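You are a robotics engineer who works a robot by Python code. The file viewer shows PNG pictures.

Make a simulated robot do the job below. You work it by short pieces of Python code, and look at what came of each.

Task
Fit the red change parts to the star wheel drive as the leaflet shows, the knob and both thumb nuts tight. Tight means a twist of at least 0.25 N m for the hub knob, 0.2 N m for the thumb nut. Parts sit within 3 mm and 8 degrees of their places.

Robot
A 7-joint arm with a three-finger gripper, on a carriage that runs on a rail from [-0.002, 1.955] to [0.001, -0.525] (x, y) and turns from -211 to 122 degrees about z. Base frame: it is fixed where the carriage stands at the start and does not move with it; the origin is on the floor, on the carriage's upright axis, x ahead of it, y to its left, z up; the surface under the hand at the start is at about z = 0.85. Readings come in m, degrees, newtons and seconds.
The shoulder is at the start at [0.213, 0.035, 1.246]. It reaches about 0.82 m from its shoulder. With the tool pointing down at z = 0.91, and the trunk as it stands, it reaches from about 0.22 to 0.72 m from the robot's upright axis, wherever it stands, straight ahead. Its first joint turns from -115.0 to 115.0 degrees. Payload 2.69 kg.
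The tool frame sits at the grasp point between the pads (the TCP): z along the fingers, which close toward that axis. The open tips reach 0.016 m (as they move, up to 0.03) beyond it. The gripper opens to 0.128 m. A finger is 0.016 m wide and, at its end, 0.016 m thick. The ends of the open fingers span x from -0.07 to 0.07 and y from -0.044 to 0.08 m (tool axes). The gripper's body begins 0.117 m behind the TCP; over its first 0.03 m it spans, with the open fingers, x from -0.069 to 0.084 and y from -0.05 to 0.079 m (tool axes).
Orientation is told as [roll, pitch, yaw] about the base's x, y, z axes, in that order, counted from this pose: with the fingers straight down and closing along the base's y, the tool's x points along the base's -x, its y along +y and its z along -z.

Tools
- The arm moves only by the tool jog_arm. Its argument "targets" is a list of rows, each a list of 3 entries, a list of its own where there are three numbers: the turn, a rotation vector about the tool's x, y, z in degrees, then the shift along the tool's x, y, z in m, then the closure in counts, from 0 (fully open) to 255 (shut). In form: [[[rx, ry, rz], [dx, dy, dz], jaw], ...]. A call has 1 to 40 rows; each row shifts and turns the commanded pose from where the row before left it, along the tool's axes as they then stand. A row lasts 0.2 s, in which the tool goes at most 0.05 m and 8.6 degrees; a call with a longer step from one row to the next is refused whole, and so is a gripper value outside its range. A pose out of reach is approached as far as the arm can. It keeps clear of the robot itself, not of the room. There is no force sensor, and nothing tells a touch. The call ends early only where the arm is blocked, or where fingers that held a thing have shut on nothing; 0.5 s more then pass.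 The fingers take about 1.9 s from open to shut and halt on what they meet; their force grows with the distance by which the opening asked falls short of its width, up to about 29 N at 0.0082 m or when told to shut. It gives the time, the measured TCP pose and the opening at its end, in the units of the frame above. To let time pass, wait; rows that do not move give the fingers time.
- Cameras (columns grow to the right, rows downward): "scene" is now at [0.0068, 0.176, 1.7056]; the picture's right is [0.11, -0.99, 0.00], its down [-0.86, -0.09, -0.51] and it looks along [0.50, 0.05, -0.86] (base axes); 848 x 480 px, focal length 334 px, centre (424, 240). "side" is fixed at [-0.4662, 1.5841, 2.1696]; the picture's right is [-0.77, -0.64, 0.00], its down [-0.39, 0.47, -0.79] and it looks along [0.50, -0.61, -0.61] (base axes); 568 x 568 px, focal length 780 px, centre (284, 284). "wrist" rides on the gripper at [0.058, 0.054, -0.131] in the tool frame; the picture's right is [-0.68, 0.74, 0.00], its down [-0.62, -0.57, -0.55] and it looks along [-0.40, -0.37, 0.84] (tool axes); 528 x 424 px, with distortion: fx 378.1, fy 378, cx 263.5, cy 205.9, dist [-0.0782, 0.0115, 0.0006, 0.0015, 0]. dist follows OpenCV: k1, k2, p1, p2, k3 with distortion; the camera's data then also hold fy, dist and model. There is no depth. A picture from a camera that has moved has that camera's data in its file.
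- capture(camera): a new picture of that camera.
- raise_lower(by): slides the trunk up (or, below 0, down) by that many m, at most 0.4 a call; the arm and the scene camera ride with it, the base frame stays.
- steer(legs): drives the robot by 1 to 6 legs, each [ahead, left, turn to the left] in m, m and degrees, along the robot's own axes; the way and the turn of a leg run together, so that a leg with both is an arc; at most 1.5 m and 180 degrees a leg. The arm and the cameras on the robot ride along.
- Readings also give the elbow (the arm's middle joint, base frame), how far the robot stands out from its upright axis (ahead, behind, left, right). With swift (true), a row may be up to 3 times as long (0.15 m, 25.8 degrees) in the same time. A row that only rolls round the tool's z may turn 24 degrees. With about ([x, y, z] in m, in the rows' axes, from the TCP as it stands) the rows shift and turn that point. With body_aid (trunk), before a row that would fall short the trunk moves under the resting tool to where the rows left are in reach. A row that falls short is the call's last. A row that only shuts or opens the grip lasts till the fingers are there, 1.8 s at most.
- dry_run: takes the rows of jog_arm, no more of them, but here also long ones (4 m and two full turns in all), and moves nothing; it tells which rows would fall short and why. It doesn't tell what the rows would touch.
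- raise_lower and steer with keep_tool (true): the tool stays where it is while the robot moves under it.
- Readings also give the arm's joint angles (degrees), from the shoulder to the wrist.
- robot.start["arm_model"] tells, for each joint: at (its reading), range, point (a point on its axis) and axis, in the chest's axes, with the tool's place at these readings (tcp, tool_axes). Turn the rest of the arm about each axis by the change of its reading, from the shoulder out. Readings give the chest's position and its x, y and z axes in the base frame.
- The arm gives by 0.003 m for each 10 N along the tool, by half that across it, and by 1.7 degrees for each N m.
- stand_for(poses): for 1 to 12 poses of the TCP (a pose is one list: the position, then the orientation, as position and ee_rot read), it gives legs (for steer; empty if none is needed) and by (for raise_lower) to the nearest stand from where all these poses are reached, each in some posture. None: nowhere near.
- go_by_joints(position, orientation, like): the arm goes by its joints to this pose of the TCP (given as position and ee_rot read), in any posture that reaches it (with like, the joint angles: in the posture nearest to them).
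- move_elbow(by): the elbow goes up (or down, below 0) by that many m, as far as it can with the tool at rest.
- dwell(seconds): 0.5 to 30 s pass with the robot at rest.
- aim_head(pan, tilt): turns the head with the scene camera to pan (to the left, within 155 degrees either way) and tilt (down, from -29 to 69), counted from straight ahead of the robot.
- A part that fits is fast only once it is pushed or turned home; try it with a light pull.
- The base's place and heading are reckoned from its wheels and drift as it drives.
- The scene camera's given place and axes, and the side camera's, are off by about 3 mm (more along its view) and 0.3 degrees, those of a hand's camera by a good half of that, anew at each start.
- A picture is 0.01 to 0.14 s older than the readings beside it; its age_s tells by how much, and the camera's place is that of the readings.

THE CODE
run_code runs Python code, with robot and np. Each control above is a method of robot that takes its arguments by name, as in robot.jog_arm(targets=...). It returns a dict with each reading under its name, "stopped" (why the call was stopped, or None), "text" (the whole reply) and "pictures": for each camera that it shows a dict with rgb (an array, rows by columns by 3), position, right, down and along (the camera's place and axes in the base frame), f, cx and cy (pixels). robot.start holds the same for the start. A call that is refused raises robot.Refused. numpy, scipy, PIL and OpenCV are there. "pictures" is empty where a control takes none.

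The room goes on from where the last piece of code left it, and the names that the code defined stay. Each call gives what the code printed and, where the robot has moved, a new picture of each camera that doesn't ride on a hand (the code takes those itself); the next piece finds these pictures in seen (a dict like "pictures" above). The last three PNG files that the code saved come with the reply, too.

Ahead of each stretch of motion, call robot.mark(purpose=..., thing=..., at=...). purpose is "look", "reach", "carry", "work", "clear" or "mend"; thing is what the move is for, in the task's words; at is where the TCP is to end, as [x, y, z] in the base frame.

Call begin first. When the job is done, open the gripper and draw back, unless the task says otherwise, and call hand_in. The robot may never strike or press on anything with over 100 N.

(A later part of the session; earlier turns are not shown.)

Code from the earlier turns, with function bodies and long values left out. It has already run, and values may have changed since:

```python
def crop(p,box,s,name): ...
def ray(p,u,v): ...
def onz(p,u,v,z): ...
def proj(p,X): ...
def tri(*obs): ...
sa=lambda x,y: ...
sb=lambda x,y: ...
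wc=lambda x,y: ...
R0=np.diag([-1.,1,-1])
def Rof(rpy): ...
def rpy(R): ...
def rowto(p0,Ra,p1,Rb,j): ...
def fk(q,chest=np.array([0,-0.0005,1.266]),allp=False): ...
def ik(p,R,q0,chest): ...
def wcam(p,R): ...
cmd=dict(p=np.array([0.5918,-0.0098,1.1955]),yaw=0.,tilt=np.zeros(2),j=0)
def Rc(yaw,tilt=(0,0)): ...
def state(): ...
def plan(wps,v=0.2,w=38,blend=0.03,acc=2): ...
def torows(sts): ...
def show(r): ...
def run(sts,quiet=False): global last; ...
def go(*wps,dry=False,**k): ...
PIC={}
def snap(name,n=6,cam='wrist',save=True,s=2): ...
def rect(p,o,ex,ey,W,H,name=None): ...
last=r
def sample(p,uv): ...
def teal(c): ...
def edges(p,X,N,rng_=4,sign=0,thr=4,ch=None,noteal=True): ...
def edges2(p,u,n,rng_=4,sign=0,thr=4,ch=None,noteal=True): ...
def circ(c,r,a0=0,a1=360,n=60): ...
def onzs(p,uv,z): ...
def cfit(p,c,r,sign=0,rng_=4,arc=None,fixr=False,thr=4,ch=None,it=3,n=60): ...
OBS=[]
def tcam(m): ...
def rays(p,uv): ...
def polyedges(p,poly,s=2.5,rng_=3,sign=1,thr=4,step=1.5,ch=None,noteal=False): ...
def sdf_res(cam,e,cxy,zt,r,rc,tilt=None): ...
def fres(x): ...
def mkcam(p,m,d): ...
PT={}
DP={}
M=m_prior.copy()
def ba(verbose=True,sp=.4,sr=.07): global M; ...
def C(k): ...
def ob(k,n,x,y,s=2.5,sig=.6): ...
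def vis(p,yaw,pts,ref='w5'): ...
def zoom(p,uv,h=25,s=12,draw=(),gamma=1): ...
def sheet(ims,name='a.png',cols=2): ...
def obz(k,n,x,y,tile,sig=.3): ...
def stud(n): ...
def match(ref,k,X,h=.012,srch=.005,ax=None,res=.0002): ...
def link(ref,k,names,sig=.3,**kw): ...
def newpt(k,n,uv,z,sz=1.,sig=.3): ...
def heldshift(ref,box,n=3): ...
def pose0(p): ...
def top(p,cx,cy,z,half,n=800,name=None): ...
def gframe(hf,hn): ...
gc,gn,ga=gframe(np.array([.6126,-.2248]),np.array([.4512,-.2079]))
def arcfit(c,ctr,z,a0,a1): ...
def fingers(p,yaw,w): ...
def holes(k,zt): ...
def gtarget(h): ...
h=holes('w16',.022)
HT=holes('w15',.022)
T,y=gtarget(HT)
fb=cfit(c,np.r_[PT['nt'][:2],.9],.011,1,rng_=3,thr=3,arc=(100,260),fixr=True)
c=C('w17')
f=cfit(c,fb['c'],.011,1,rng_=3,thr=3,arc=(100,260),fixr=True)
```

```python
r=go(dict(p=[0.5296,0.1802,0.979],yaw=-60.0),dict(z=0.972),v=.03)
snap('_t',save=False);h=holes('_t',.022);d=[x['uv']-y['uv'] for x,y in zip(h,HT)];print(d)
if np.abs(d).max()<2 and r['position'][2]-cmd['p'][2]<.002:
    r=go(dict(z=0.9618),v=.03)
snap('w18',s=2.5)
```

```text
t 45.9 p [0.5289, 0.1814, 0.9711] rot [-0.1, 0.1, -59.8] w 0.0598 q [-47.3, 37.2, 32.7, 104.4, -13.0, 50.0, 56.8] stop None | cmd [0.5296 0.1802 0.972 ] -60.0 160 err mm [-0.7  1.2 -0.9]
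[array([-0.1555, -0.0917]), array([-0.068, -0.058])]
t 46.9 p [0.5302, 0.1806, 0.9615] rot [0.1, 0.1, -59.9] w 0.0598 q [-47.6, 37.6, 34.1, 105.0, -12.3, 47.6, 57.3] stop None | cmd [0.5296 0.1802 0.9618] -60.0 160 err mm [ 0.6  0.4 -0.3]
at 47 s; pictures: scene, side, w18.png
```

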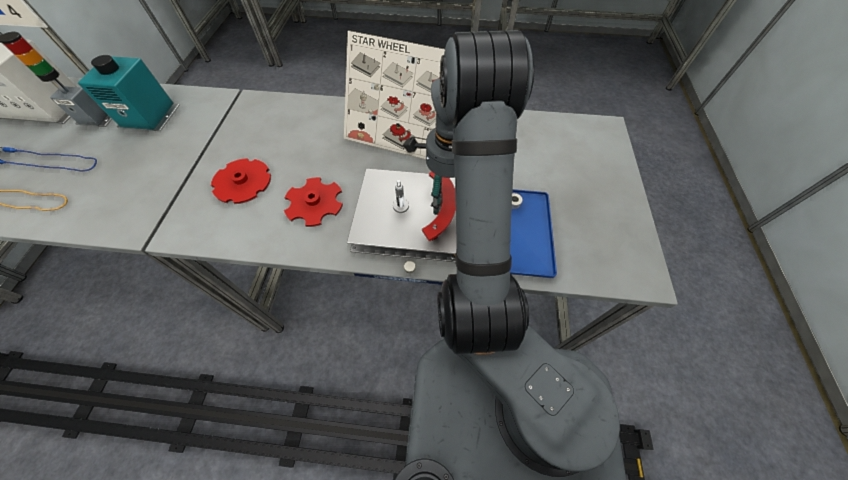

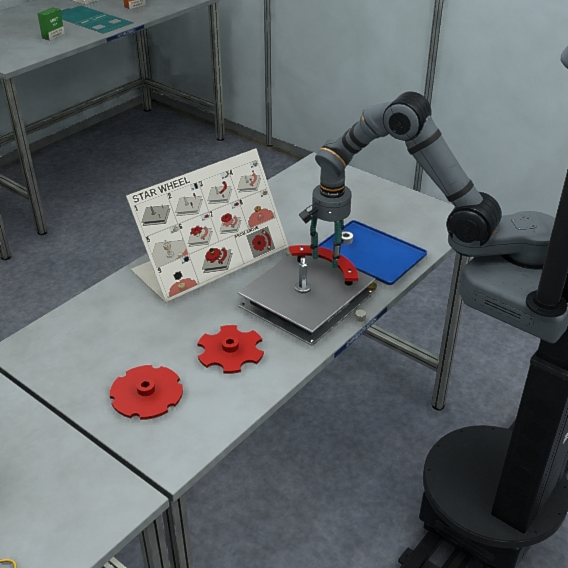

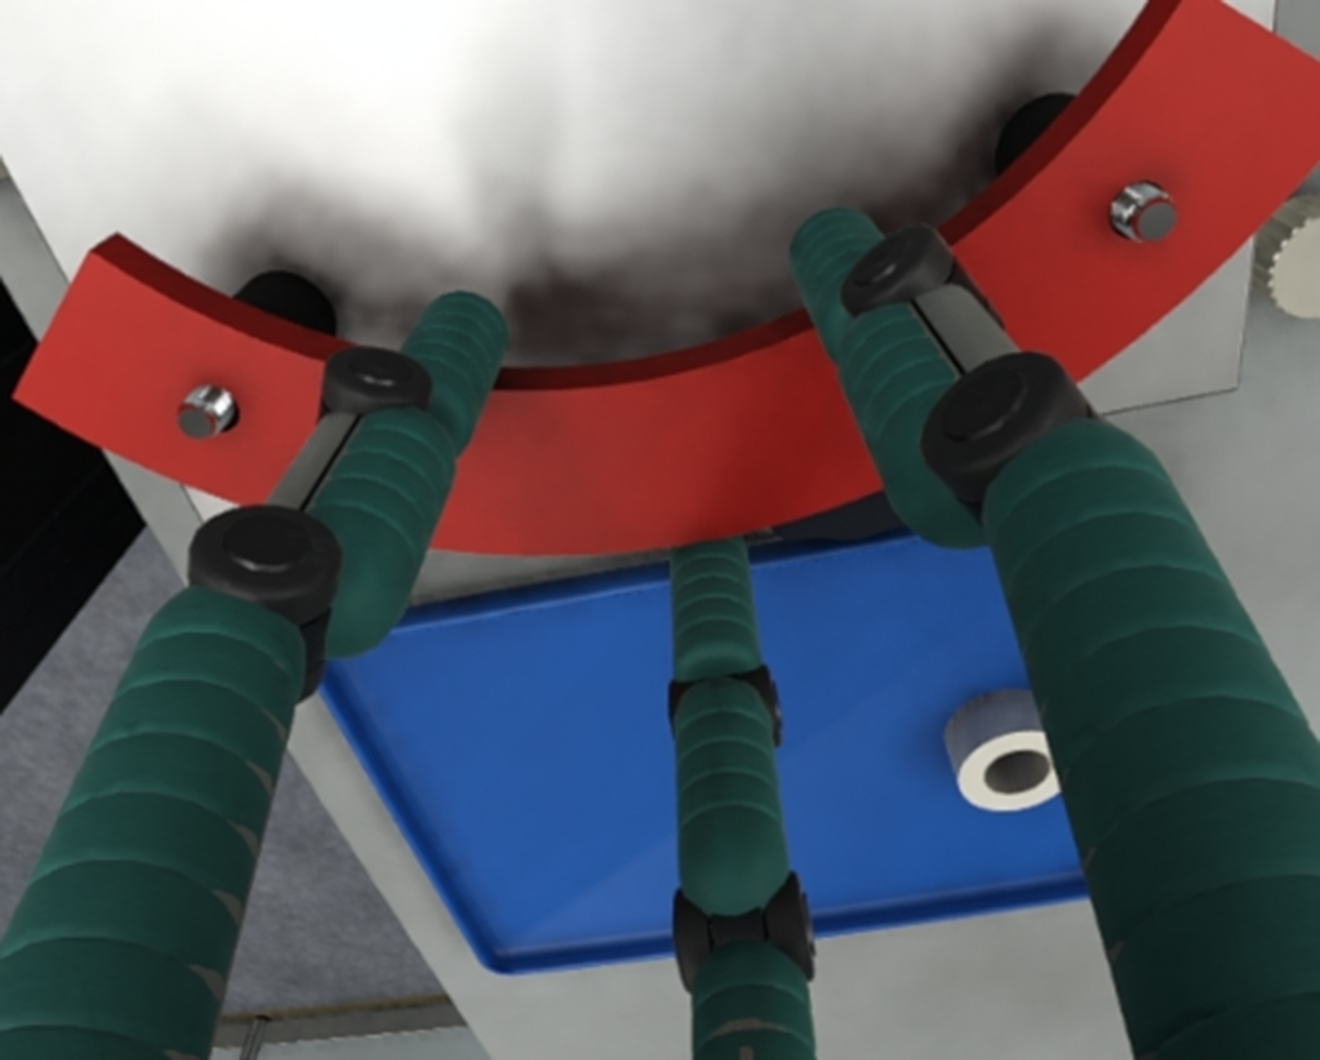

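```python
c=tcam(M)
def onfinger(uv,a,t):
    u=np.array([np.cos(np.radians(a)),np.sin(np.radians(a)),0]);n=np.array([-u[1],u[0],0]);d=rays(c,[uv])[0]
    X=c['position']+d*(t-c['position']@n)/(d@n);return np.round([X@u*1000,X[2]*1000],1)
crop(PIC['w9'],(100,90,420,380),4,'a.png')
print('rho',38.9/2+8)
for nm,uv in dict(k1c=(365,313),k1out=(320,312),k1in=(402,322),k2c=(300,452),k2out=(240,452),k2in=(352,462)).items(): print(nm,onfinger(np.array(uv)/2-.5,330,.0108))
for nm,uv in dict(k1c=(657,250),k1out=(686,224),k1in=(626,277),k2c=(716,375),k2out=(755,338)).items(): print(nm,onfinger(np.array(uv)/2-.5,90,-.0108))
sheet([zoom(C('w8'),(440,97),h=40,s=8,draw=[circ(PT['nutB'],.014),circ(PT['nutB']-[0,0,.014],.014),circ(PT['nutB']-[0,0,.022],.014)]),zoom(C('w9'),(505,122),h=40,s=8,draw=[circ(PT['nutA'],.014),circ(PT['nutA']-[0,0,.014],.014),circ(PT['nutA']-[0,0,.022],.014)])],'b.png')
```

```text
rho 27.45
k1c [ 34.1 -14. ]
k1out [ 41.  -17.7]
k1in [ 27.8 -13.6]
k2c [ 35.2 -53.7]
k2out [ 41.9 -56.4]
k2in [ 28.7 -53.2]
k1c [ 35.4 -14.7]
k1out [ 41.3 -13.8]
k1in [ 29.  -15.4]
k2c [ 36.5 -54.9]
k2out [ 42.3 -53.3]
tile (400, 57, 8)
tile (465, 82, 8)
at 47 s; pictures: a.png, b.png
```

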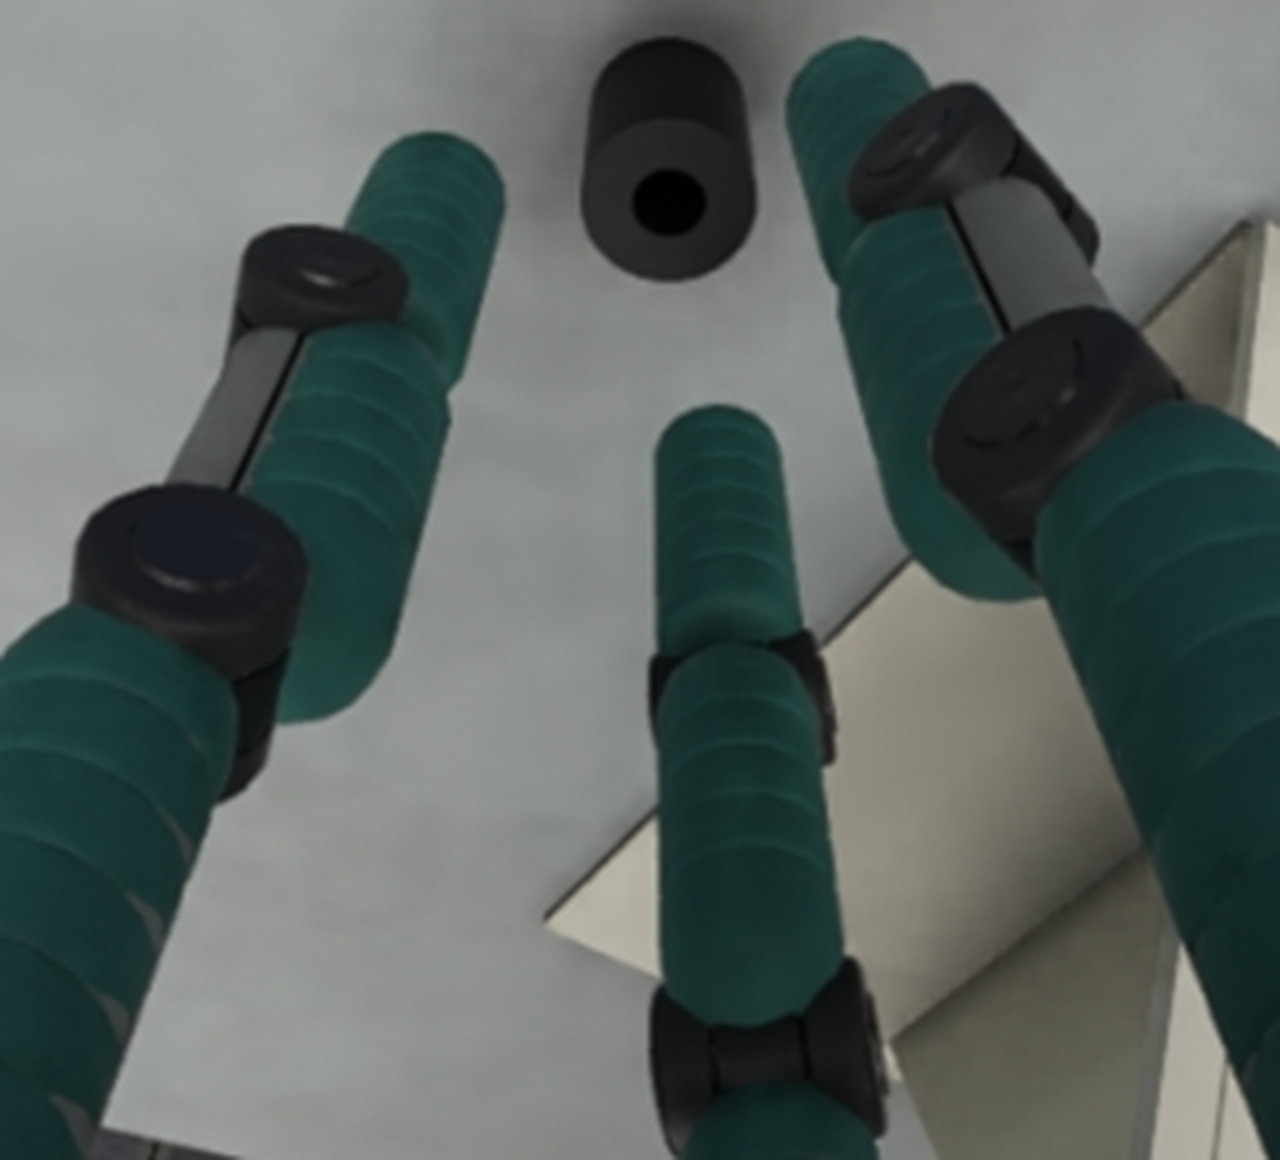

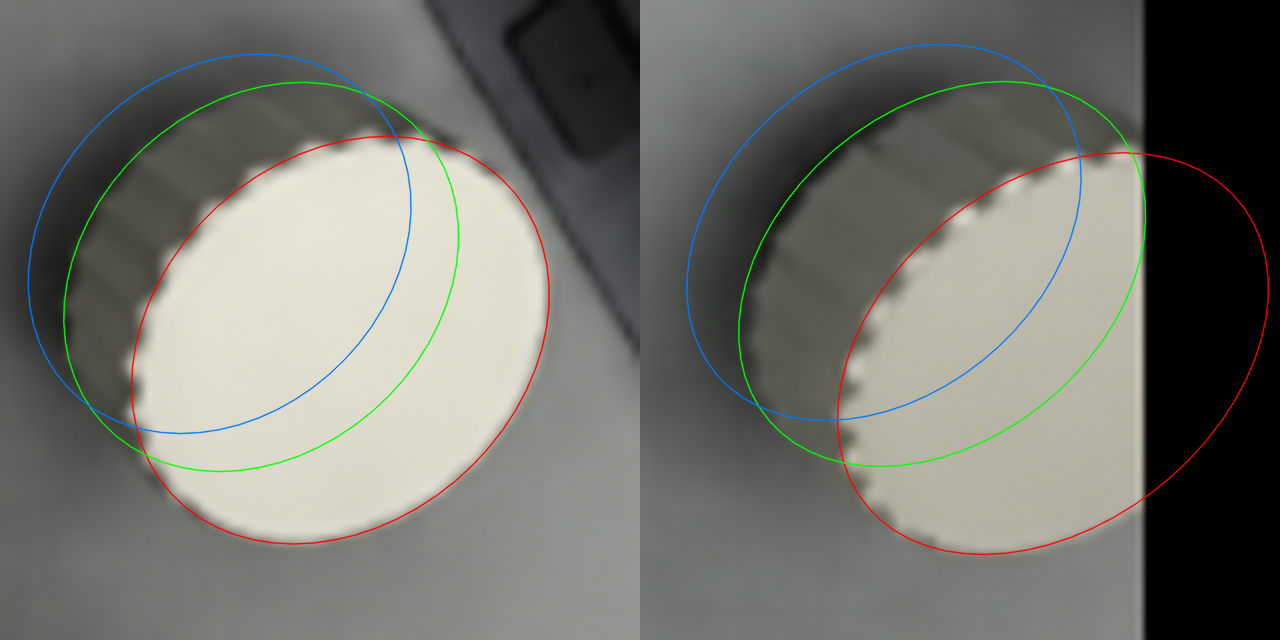

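```python
robot.mark(purpose='clear',thing='red guide',at=[0.53,0.182,1.0])
go(dict(j=108))
robot.mark(purpose='reach',thing='first thumb nut',at=[0.6888,0.1504,0.886])
r=go(dict(p=[0.5296,0.1825,0.975],b=.005),dict(z=1.012,b=.025),dict(p=[0.6885,0.1504,1.0],yaw=22,j=176,b=.03),dict(z=0.945))
snap('w19',s=2.5);c=C('w19')
f=cfit(c,PT['nutA'],.014,-1);print(f['c'],f['r'],c['T'])
d=snap('d1',cam='side',save=False);crop(d,(275,225,385,305),10,'a.png')
```

```text
t 48.5 p [0.5301, 0.1803, 0.9606] rot [0.0, 0.1, -59.9] w 0.0739 q [-47.6, 37.7, 34.1, 105.1, -12.2, 47.3, 57.4] stop None | cmd [0.5296 0.1802 0.9618] -60.0 108 err mm [ 0.5  0.1 -1.2]
t 51.9 p [0.6882, 0.1511, 0.9455] rot [-0.1, 0.1, 21.9] w 0.0405 q [-18.5, 6.5, 59.6, 55.5, -21.8, 76.8, -31.4] stop None | cmd [0.6885 0.1504 0.945 ] 22.0 176 err mm [-0.3  0.7  0.5]
[0.6886 0.1497 0.8721] 0.013764468659149185 [0.6887 0.1514 0.9452]
at 52 s; pictures: scene, side, w19.png, a.png
```

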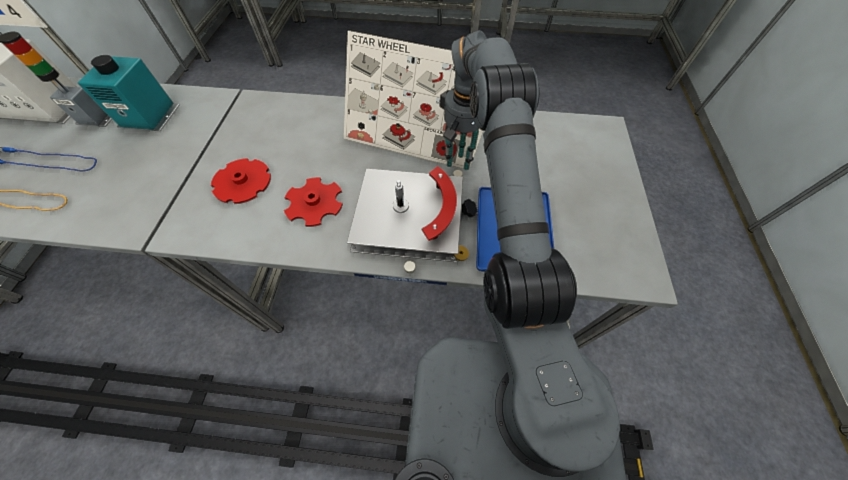

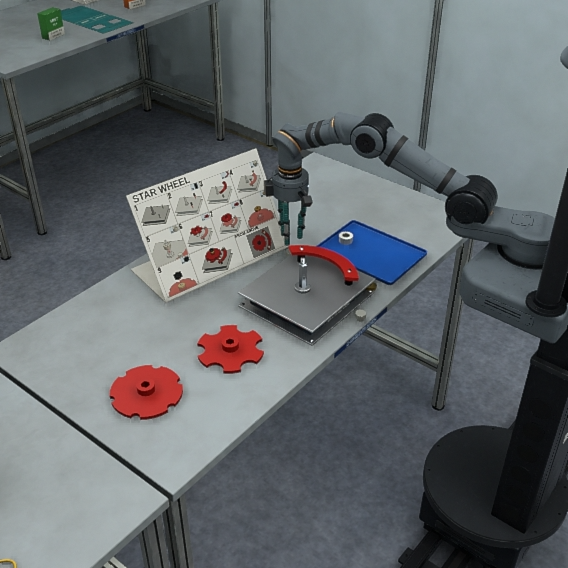

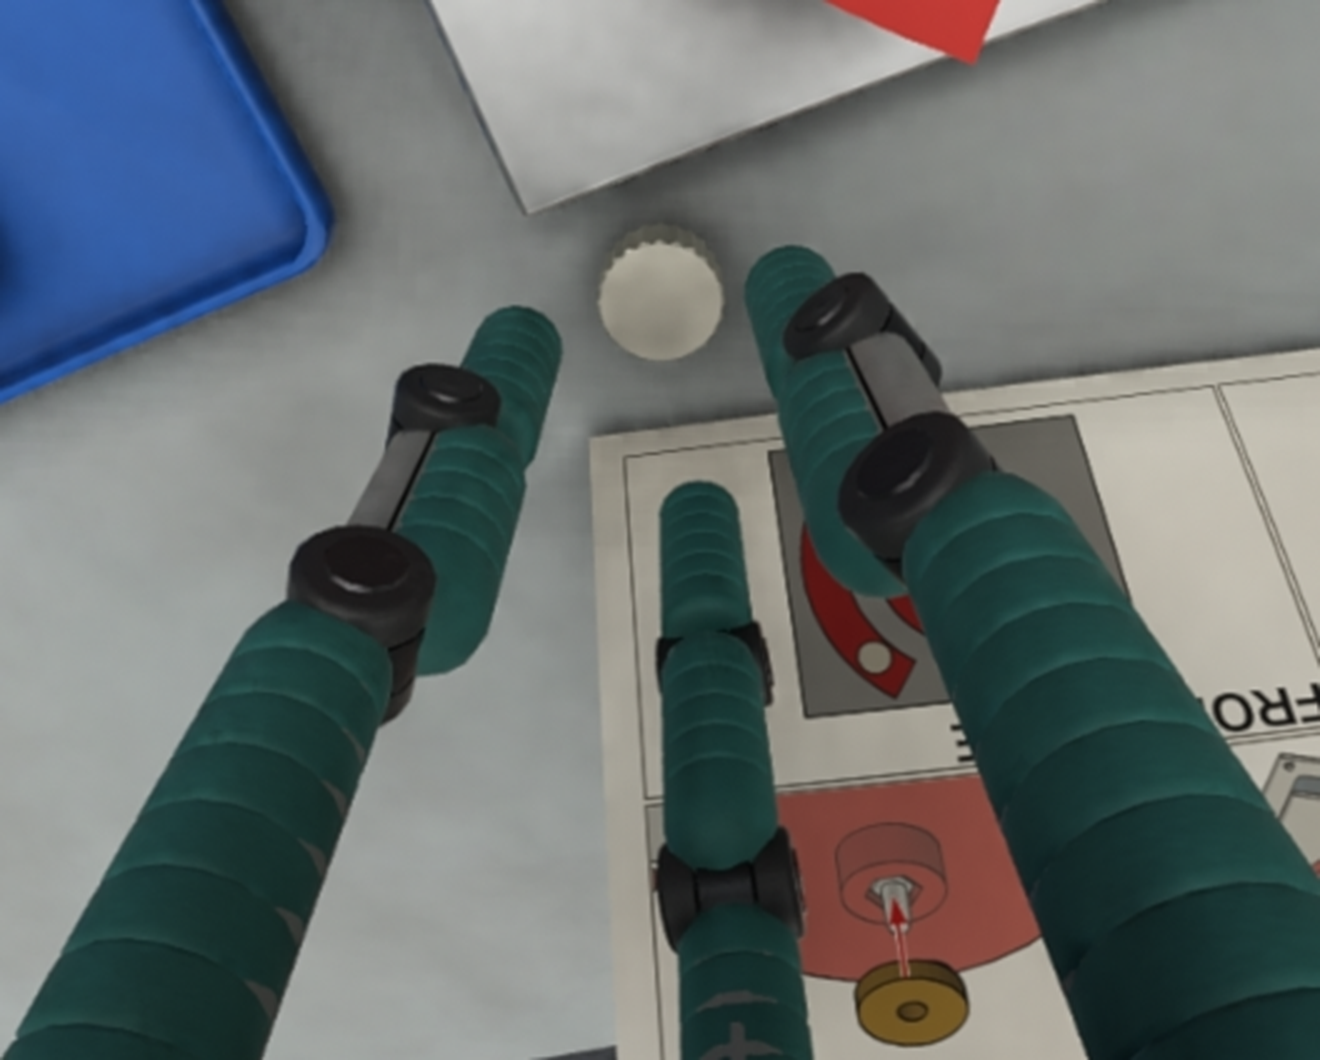

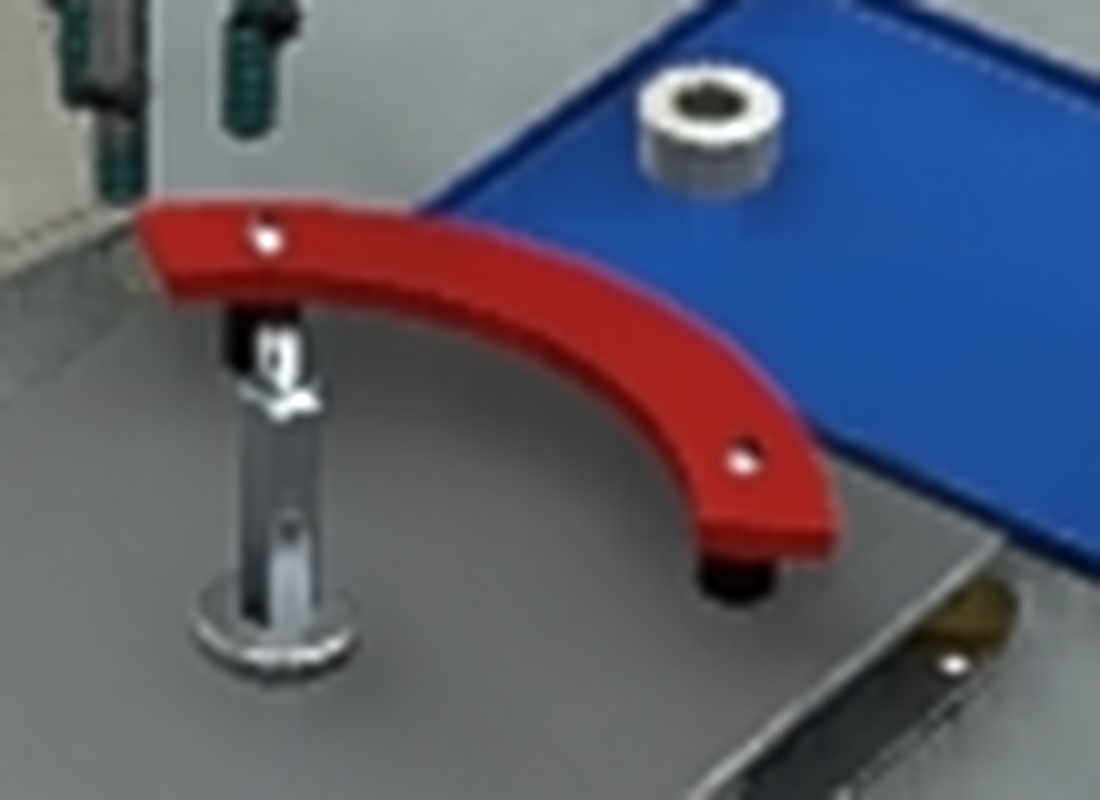

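```python
OBS.append(('w19','nutA',f['uv'],.2));ob('w19','c3',527,213);ob('w19','lfc',589,437,sig=1)
r=go(dict(p=[0.6885,0.1493,0.925]),dict(z=0.886),v=.09)
r=go(dict(j=220));snap('w20',s=2)
if 0.024<r['gripper_width']<0.03:
    robot.mark(purpose='carry',thing='first thumb nut onto the far stud',at=[0.611,0.1984,0.982])
    wp=[dict(z=0.95,b=.01),dict(p=[0.680,0.155,1.02],yaw=60,b=.03),dict(p=[0.611,0.1984,1.025],yaw=160)]
    go(*wp,dry=True)
    r=go(*wp,w=42);print(r['text'])
    snap('w21',s=2.5)
    c=C('w21');sheet([zoom(c,(267,120),draw=stud('ft')[:1])],cols=1)
```

```text
t 53.5 p [0.6886, 0.1498, 0.8863] rot [-0.1, 0.1, 21.8] w 0.0405 q [-19.0, 7.3, 65.5, 57.5, -18.5, 67.0, -28.4] stop None | cmd [0.6885 0.1493 0.886 ] 22.0 176 err mm [0.1 0.5 0.3]
t 55.1 p [0.6886, 0.1498, 0.8862] rot [-0.1, 0.1, 21.8] w 0.0263 q [-19.0, 7.3, 65.6, 57.4, -18.5, 67.0, -28.4] stop None | cmd [0.6885 0.1493 0.886 ] 22.0 220 err mm [0.1 0.5 0.2]
22 every row is in reach
t 59.6 p [0.6114, 0.2, 1.0229] rot [0.1, 0.2, 160.0] w 0.0263 q [-4.8, -20.6, 39.8, 76.3, -21.3, 75.2, -155.5] stop None | cmd [0.611  0.1984 1.025 ] 160.0 220 err mm [ 0.4  1.6 -2.1]
clock: 59.6
position: [0.6114, 0.2, 1.0229]
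ee_rot: [0.1, 0.2, 160.0]
gripper_width: 0.0263
joint angles: [-4.8, -20.6, 39.8, 76.3, -21.3, 75.2, -155.5]
elbow: [0.4095, 0.1025, 1.3737]
joints allow a turn about the tool's z of: [350.0, -10.0]
trunk travel left (down, up): [-0.793, 0.197]
robot x, y, heading: [-0.0002, -0.0008, 0.1]
stands out: [0.675, 0.219, 2.165, 0.735]
chest position: [0.0002, -0.0005, 1.1762]
chest axes: [[1.0, 0.0, 0.0], [0.0, 1.0, 0.0], [0.0, 0.0, 1.0]]
head pan, tilt: [6.1, 59.5]
tile (242, 95, 12)
at 60 s; pictures: scene, side, w20.png, w21.png, a.png
```

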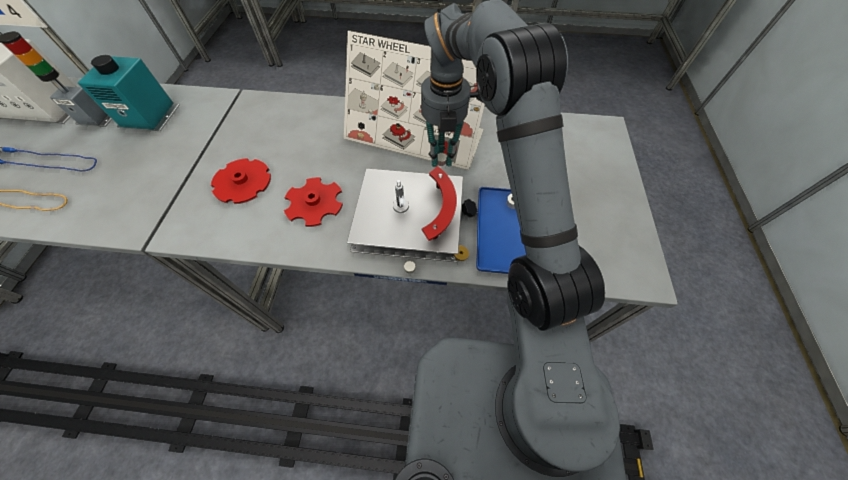

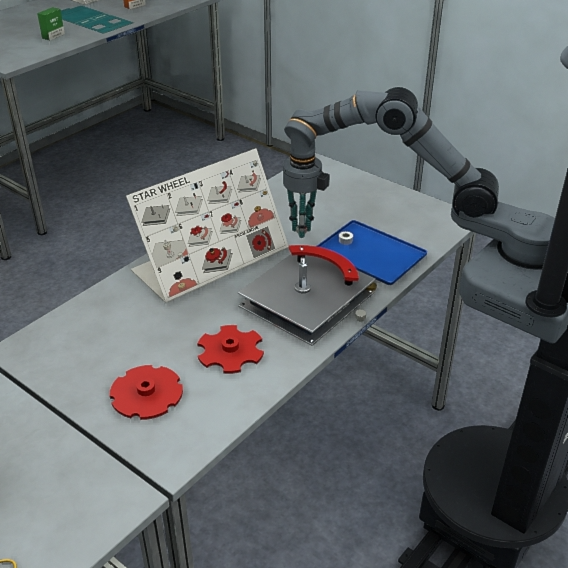

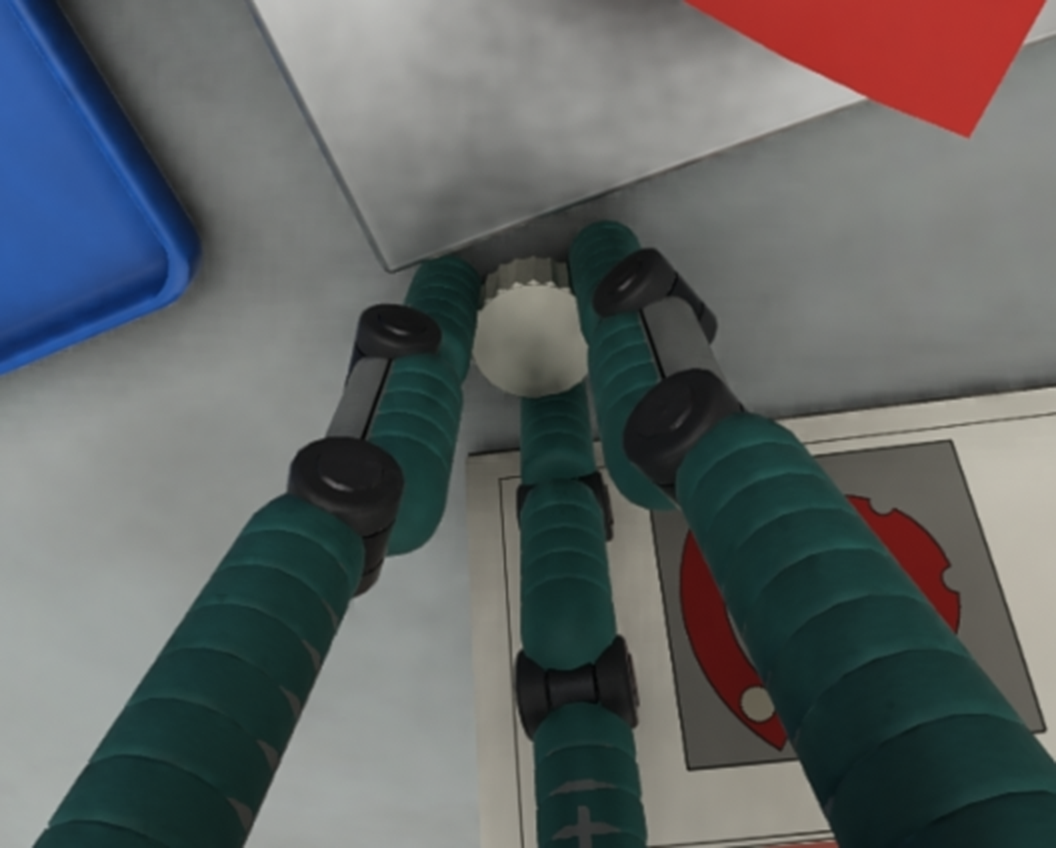

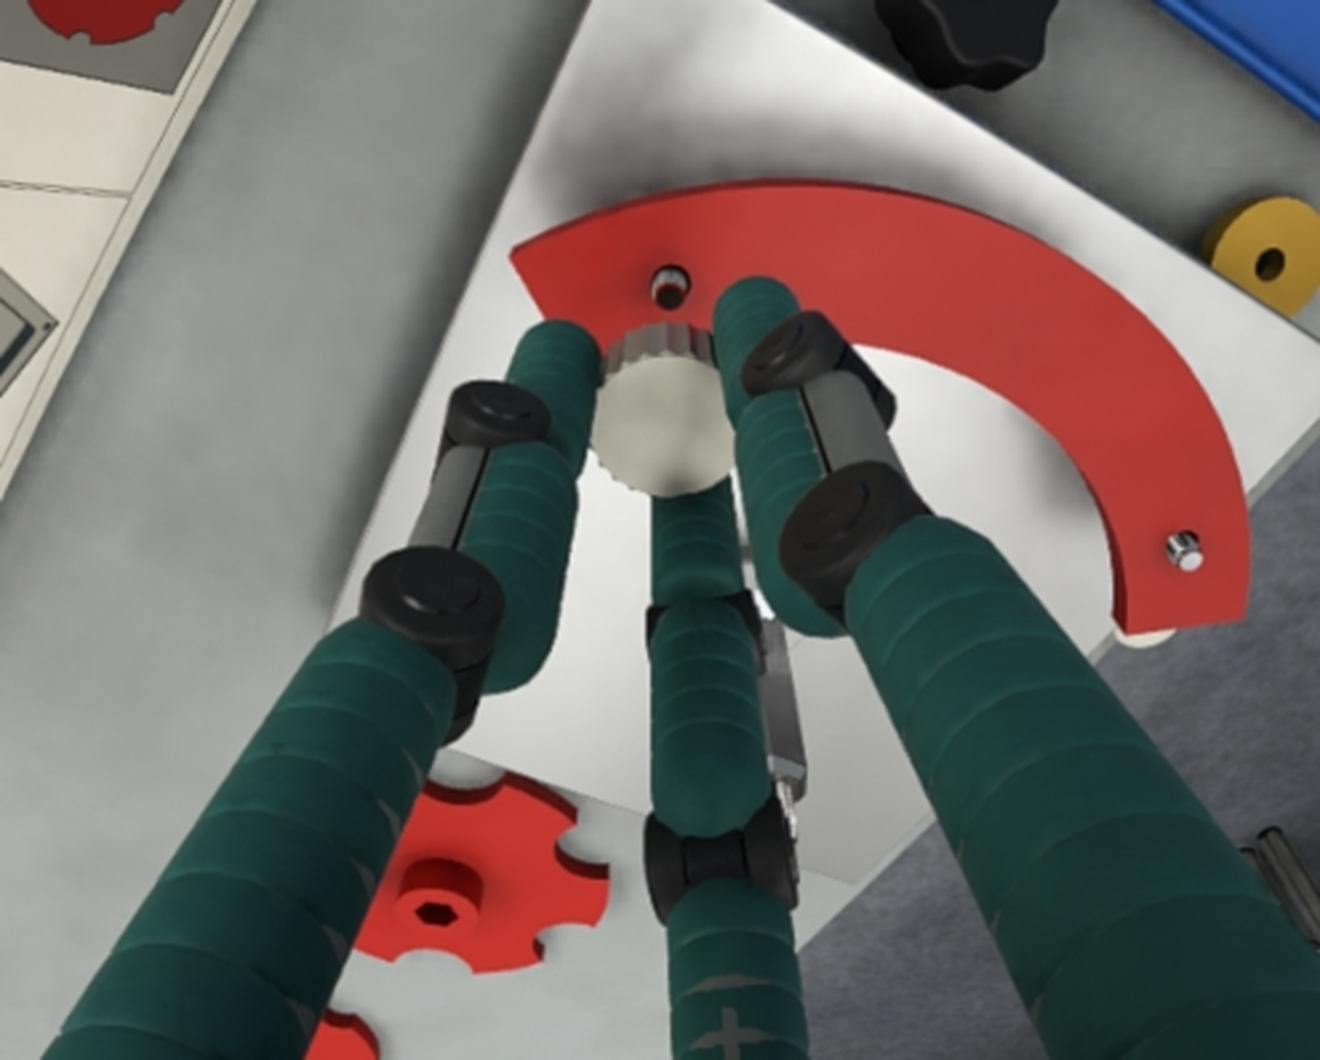

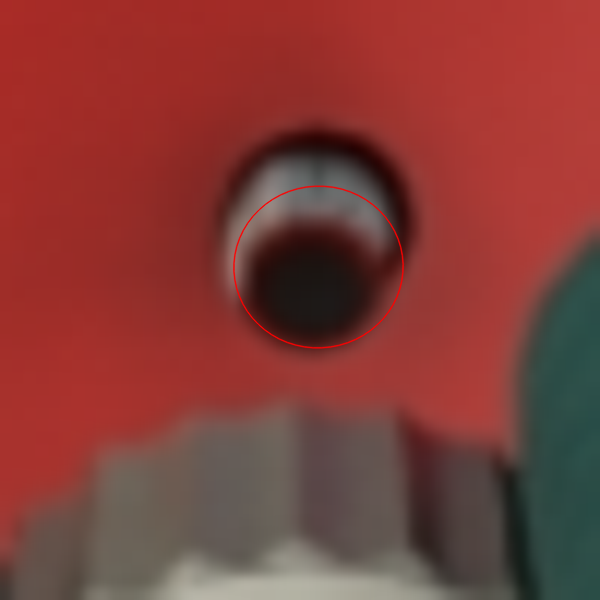

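```python
obz('w21','ft',311,288,(242,95,12))
c=C('w21');f=cfit(c,PT['nt'],.0028,-1,rng_=2);print(f['c'],f['r'],f['rms']);OBS.append(('w21','nt',f['uv'],.3))
ob('w21','c1',860,885,sig=1)
ba(False);print(M,DP['w21'],PT['nt'],PT['ft']);c=C('w21');print(c['T'],rpy(c['R']))
def intool(k): 
    c=tcam(M);c['rgb']=PIC[k]['rgb'];return c
for k in('w20','w21'):
    f=cfit(intool(k),[0,0,.0142],.0138,0,rng_=3);print(k,f['c'],f['r'],len(f['e']),f['rms'])
print('nut',c['T']+c['R']@np.r_[f['c'][:2],.036])
sheet([zoom(c,proj(c,PT['nt'])[0],h=40,s=8,draw=stud('nt')[:1]),zoom(intool('w21'),(265,165),h=40,s=8,draw=[circ(f['c'],f['r']),circ(f['c']+[0,0,.014],f['r'])]),zoom(c,(310,295),h=40,s=8),zoom(c,(185,355),h=40,s=8)])
```

```text
[0.4483 0.1993 0.9464] 0.003070854861597817 0.09287882101521006
[-0.5553 -2.8329  2.4409  0.216  -0.3805  0.0326] [ 0.0236 -0.6576 -0.2742 -0.0233 -0.0166 -0.0009] [0.4488 0.1984 0.9466] [0.6111 0.1985 0.9466]
[0.6115 0.1988 1.0229] [  0.0759   0.282  159.9646]
w20 [-0.0004 -0.0005  0.0142] 0.01381843914868512 19 0.23565071394387788
w21 [-0.0003 -0.0007  0.0142] 0.013663054651559208 17 0.25336093488899486
nut [0.6116 0.1995 0.9869]
tile (436, 184, 8)
tile (225, 125, 8)
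tile (270, 255, 8)
tile (145, 315, 8)
at 60 s; pictures: a.png
```

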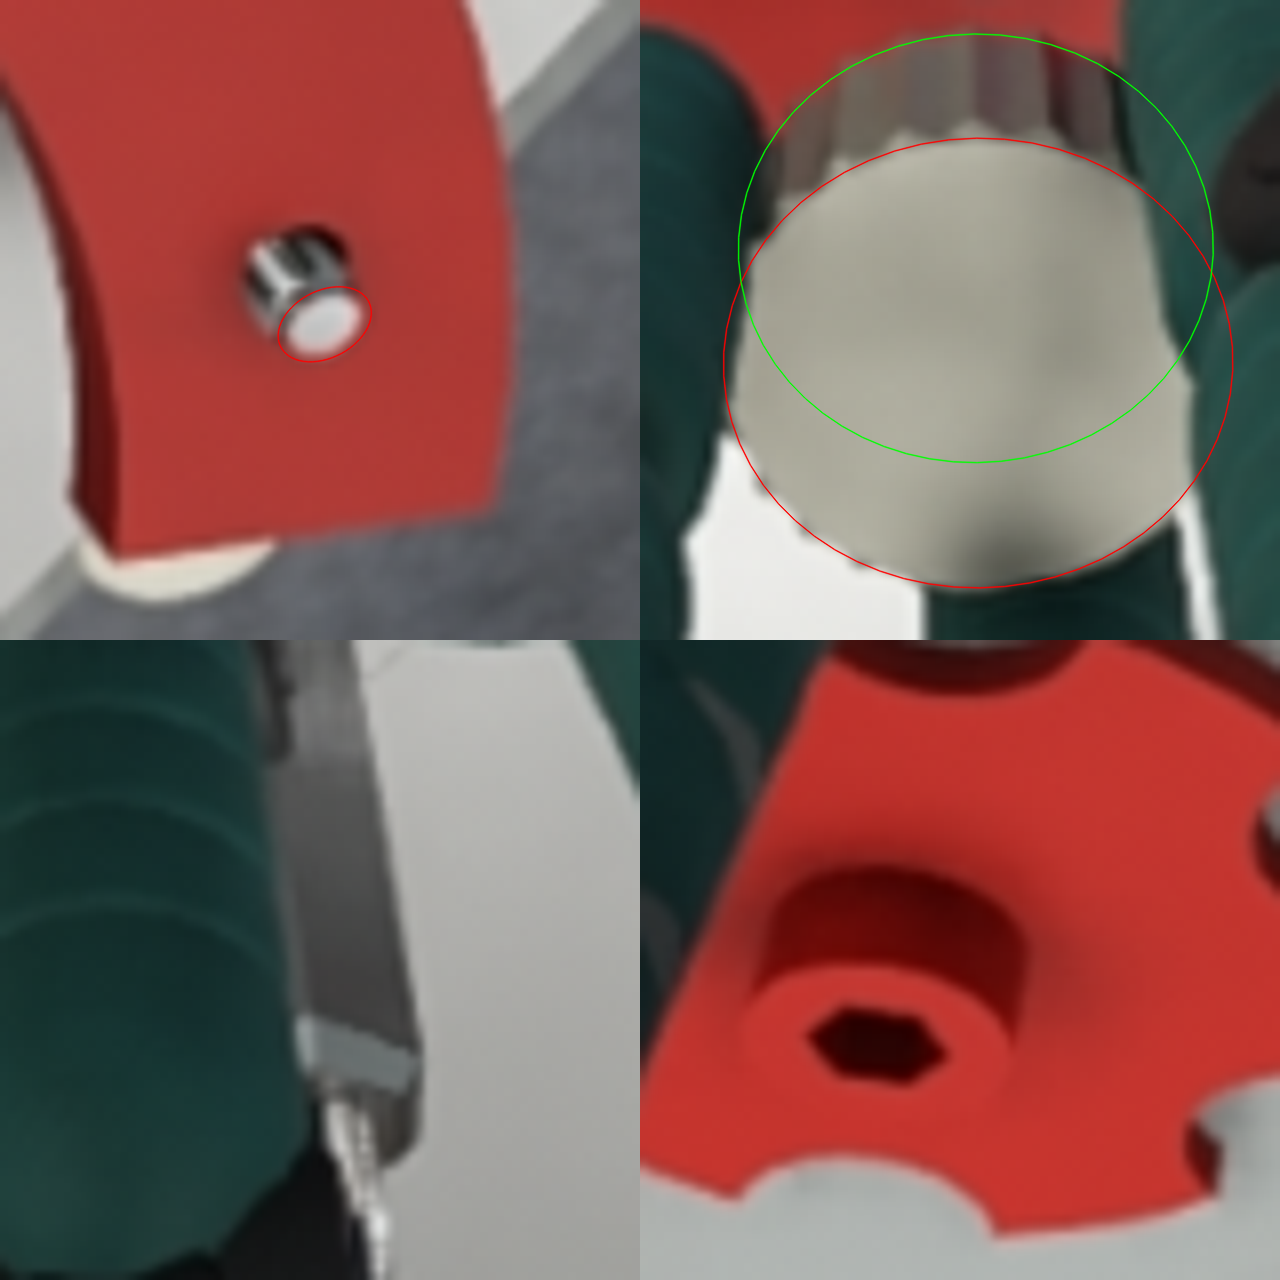

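```python
r=go(dict(p=[0.6107,0.1980,0.987]),v=.06)
def ntcheck(k):
    c=C(k);f=cfit(c,PT['nt'],.003,-1,rng_=2);print('tool',c['T'],rpy(c['R']).round(2),'nt off',f and ((f['c']-PT['nt'])*1000).round(1));return c['T']-(f['c']-PT['nt'])
snap('w22',save=False);T=ntcheck('w22');e=(T-PT['ft'])[:2];print(T,e*1000)
if np.linalg.norm(e)<.0015:
    dz=cmd['p'][2]-T[2]
    r=go(dict(p=np.r_[cmd['p'][:2]-e*.8,0.983+dz],b=.001),dict(z=0.978+dz),v=.02)
    snap('w23',s=2);ntcheck('w23');print(heldshift('w22',(250,132,280,160)))
```

```text
t 61.1 p [0.6112, 0.198, 0.9872] rot [0.1, 0.1, 159.9] w 0.0263 q [-3.9, -21.7, 42.9, 79.9, -18.6, 67.0, -152.4] stop None | cmd [0.6107 0.198  0.987 ] 160.0 220 err mm [0.5 0.  0.2]
tool [0.6107 0.1978 0.9869] [  0.04   0.14 159.86] nt off [ 0.2 -0.2  0. ]
[0.6105 0.1979 0.9869] [-0.587  -0.5636]
t 62.3 p [0.6111, 0.1981, 0.9798] rot [0.1, 0.1, 159.9] w 0.0263 q [-3.8, -21.8, 43.7, 79.9, -18.2, 66.1, -152.1] stop None | cmd [0.6112 0.1985 0.9781] 160.0 220 err mm [-0.1 -0.4  1.7]
tool [0.6111 0.1983 0.98  ] [  0.06   0.11 159.87] nt off [-0.2 -0.5  0. ]
(array([ 0.  , -0.25]), 1.0)
at 62 s; pictures: scene, side, w23.png
```

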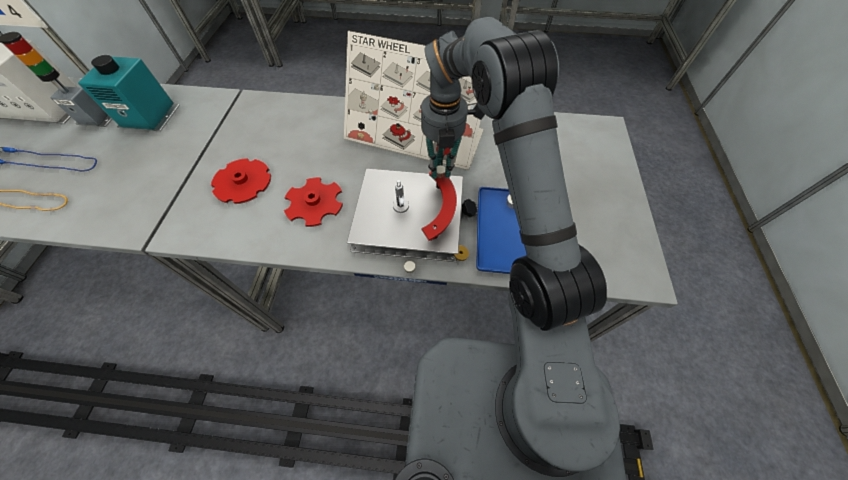

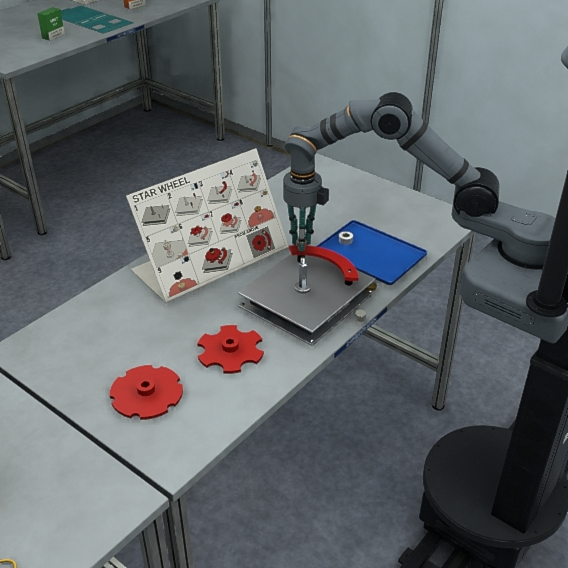

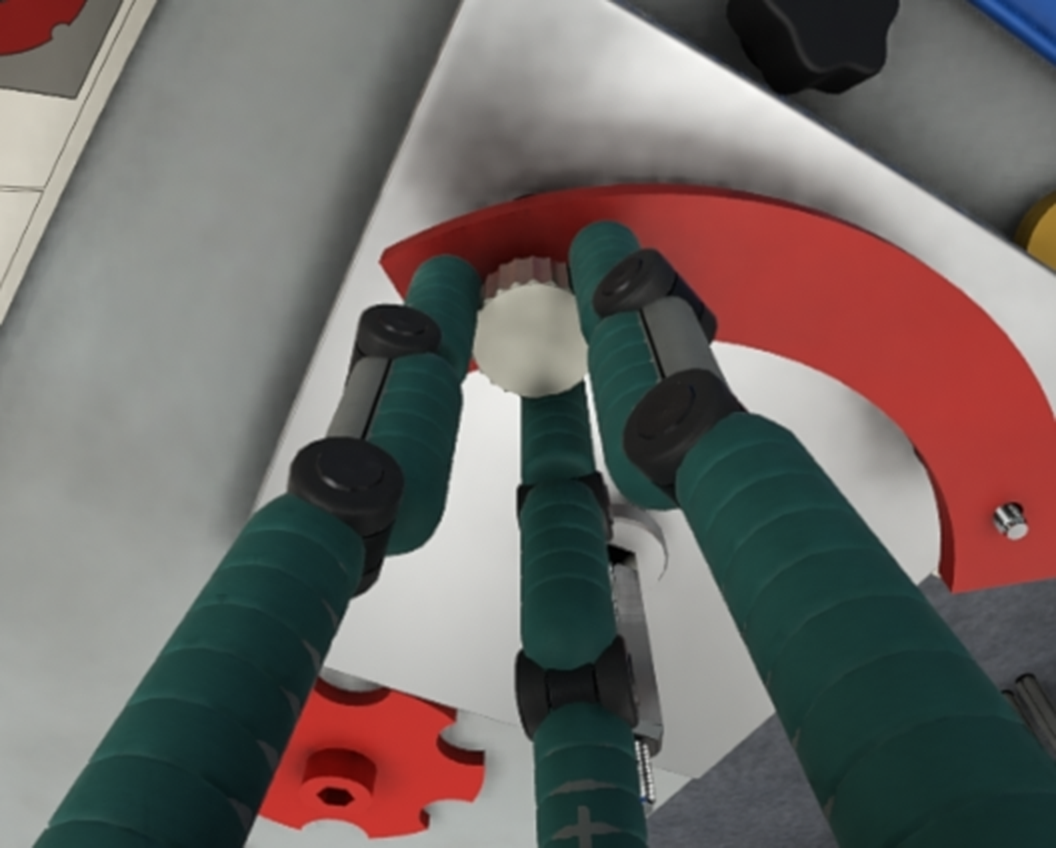

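```python
def roll(dyaw,step=22,quiet=False):
    n=1
    while True:
        k=np.arange(n);wt=np.minimum(1,np.minimum(k+1,n-k)/2)
        if wt.sum()*step>=abs(dyaw): break
        n+=1
    s=np.tile(state(),(n,1));s[:,3]+=dyaw*np.cumsum(wt)/wt.sum()
    r=run(s,True);lag=(r['ee_rot'][2]-cmd['yaw']+180)%360-180
    if not quiet: show(r);print('   lag',round(lag,2))
    return r,lag
SH=dict(top=[.53,.2955,1.0],hexa=[.52,.2855,.978],hexb=[.54,.3055,.978],base=[.53,.2955,.906])
for y in (150,140,130,120,110,-120,-130,-140,-150,-160,-170): print(y,vis([.611,.1985,.979],y,SH,'w23'))
robot.mark(purpose='work',thing='screw down the first thumb nut',at=[0.611,0.1985,0.976])
r,lag=roll(-160);snap('w24',s=1.5);print(heldshift('w22',(250,132,280,160)))
```

```text
150 {'top': (354, 397, 'OK'), 'hexa': (370, 355, 'OK'), 'hexb': (325, 368, 'hid'), 'base': (330, 276, 'OK')}
140 {'top': (394, 386, 'OK'), 'hexa': (406, 341, 'hid'), 'hexb': (362, 360, 'OK'), 'base': (358, 266, 'hid')}
130 {'top': (433, 370, 'hid'), 'hexa': (440, 323, 'hid'), 'hexb': (398, 347, 'hid'), 'base': (385, 252, 'hid')}
120 {'top': (471, 350, 'hid'), 'hexa': (474, 299, 'OK'), 'hexb': (433, 330, 'hid'), 'base': (410, 233, 'hid')}
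110 {'top': (508, 325, 'OK'), 'hexa': (505, 271, 'OK'), 'hexb': (468, 308, 'hid'), 'base': (434, 211, 'OK')}
-120 {'top': (6, 309, 'OK'), 'hexa': (51, 293, 'OK'), 'hexb': (9, 256, 'OK'), 'base': (85, 198, 'OK')}
-130 {'top': (42, 338, 'OK'), 'hexa': (83, 318, 'hid'), 'hexb': (39, 287, 'OK'), 'base': (107, 223, 'OK')}
-140 {'top': (79, 361, 'hid'), 'hexa': (117, 337, 'hid'), 'hexb': (71, 313, 'OK'), 'base': (132, 243, 'OK')}
-150 {'top': (118, 378, 'hid'), 'hexa': (152, 352, 'hid'), 'hexb': (105, 334, 'hid'), 'base': (158, 259, 'hid')}
-160 {'top': (156, 392, 'OK'), 'hexa': (188, 362, 'OK'), 'hexb': (141, 350, 'hid'), 'base': (185, 271, 'hid')}
-170 {'top': (196, 401, 'OK'), 'hexa': (224, 369, 'OK'), 'hexb': (177, 362, 'OK'), 'base': (214, 280, 'OK')}
t 64.5 p [0.6108, 0.1984, 0.98] rot [0.0, -0.3, 0.0] w 0.0263 q [-22.0, 2.9, 42.0, 83.3, -17.4, 63.9, 1.8] stop None | cmd [0.6112 0.1985 0.9781] 0.0 220 err mm [-0.4 -0.1  1.9]
   lag 0.0
(array([ 0.5, -0.5]), 0.92)
at 64 s; pictures: scene, side, w24.png
```

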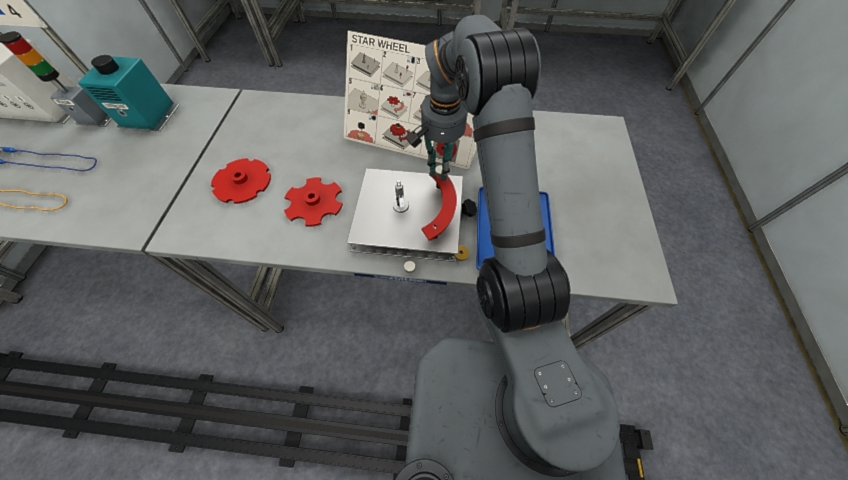

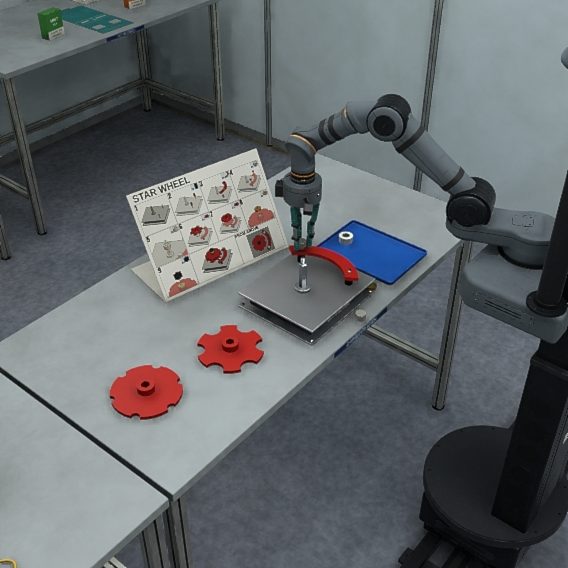

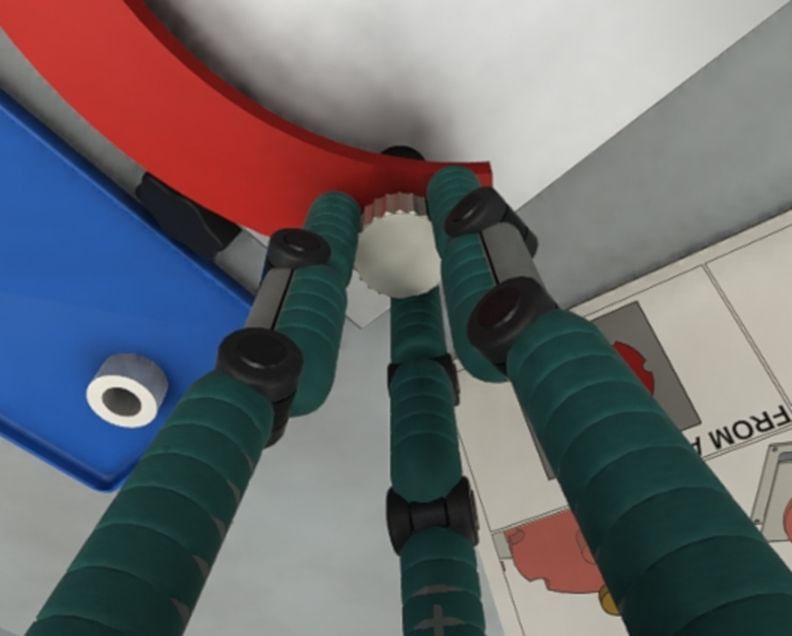

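```python
print(last['joints allow a turn about the tool\'s z of'] if 'joints allow a turn about the tool\'s z of' in last else last['text'])
r,lag=roll(-170);snap('w25',s=2.5);print(heldshift('w22',(250,132,280,160)));print(r['text'])
c=C('w25');print(c['T'])
sheet([zoom(c,(200,375),h=40,s=8),zoom(c,(215,290),h=40,s=8),zoom(c,(265,165),h=40,s=8),zoom(c,proj(c,PT['nt'])[0],h=40,s=8,draw=stud('nt')[:1])])
```

```text
[180.0, -180.0]
t 66.7 p [0.611, 0.1998, 0.9787] rot [0.1, 0.0, -170.2] w 0.0263 q [-45.5, 34.4, 46.4, 74.4, -19.1, 69.6, 162.2] stop None | cmd [0.6112 0.1985 0.9781] -170.0 220 err mm [-0.2  1.3  0.6]
   lag -0.2
(array([0., 0.]), 0.97)
clock: 66.7
position: [0.611, 0.1998, 0.9787]
ee_rot: [0.1, 0.0, -170.2]
gripper_width: 0.0263
joint angles: [-45.5, 34.4, 46.4, 74.4, -19.1, 69.6, 162.2]
elbow: [0.3977, 0.1559, 1.3476]
joints allow a turn about the tool's z of: [10.0, -350.0]
trunk travel left (down, up): [-0.793, 0.197]
robot x, y, heading: [-0.0002, -0.0008, 0.1]
stands out: [0.704, 0.218, 2.165, 0.735]
chest position: [-0.0018, -0.0005, 1.1751]
chest axes: [[1.0, 0.0, 0.0007], [0.0, 1.0, 0.0003], [-0.0007, -0.0003, 1.0]]
head pan, tilt: [6.1, 59.5]
[0.6111 0.1993 0.9788]
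tile (160, 335, 8)
tile (175, 250, 8)
tile (225, 125, 8)
tile (357, 294, 8)
at 67 s; pictures: scene, side, w25.png, a.png
```

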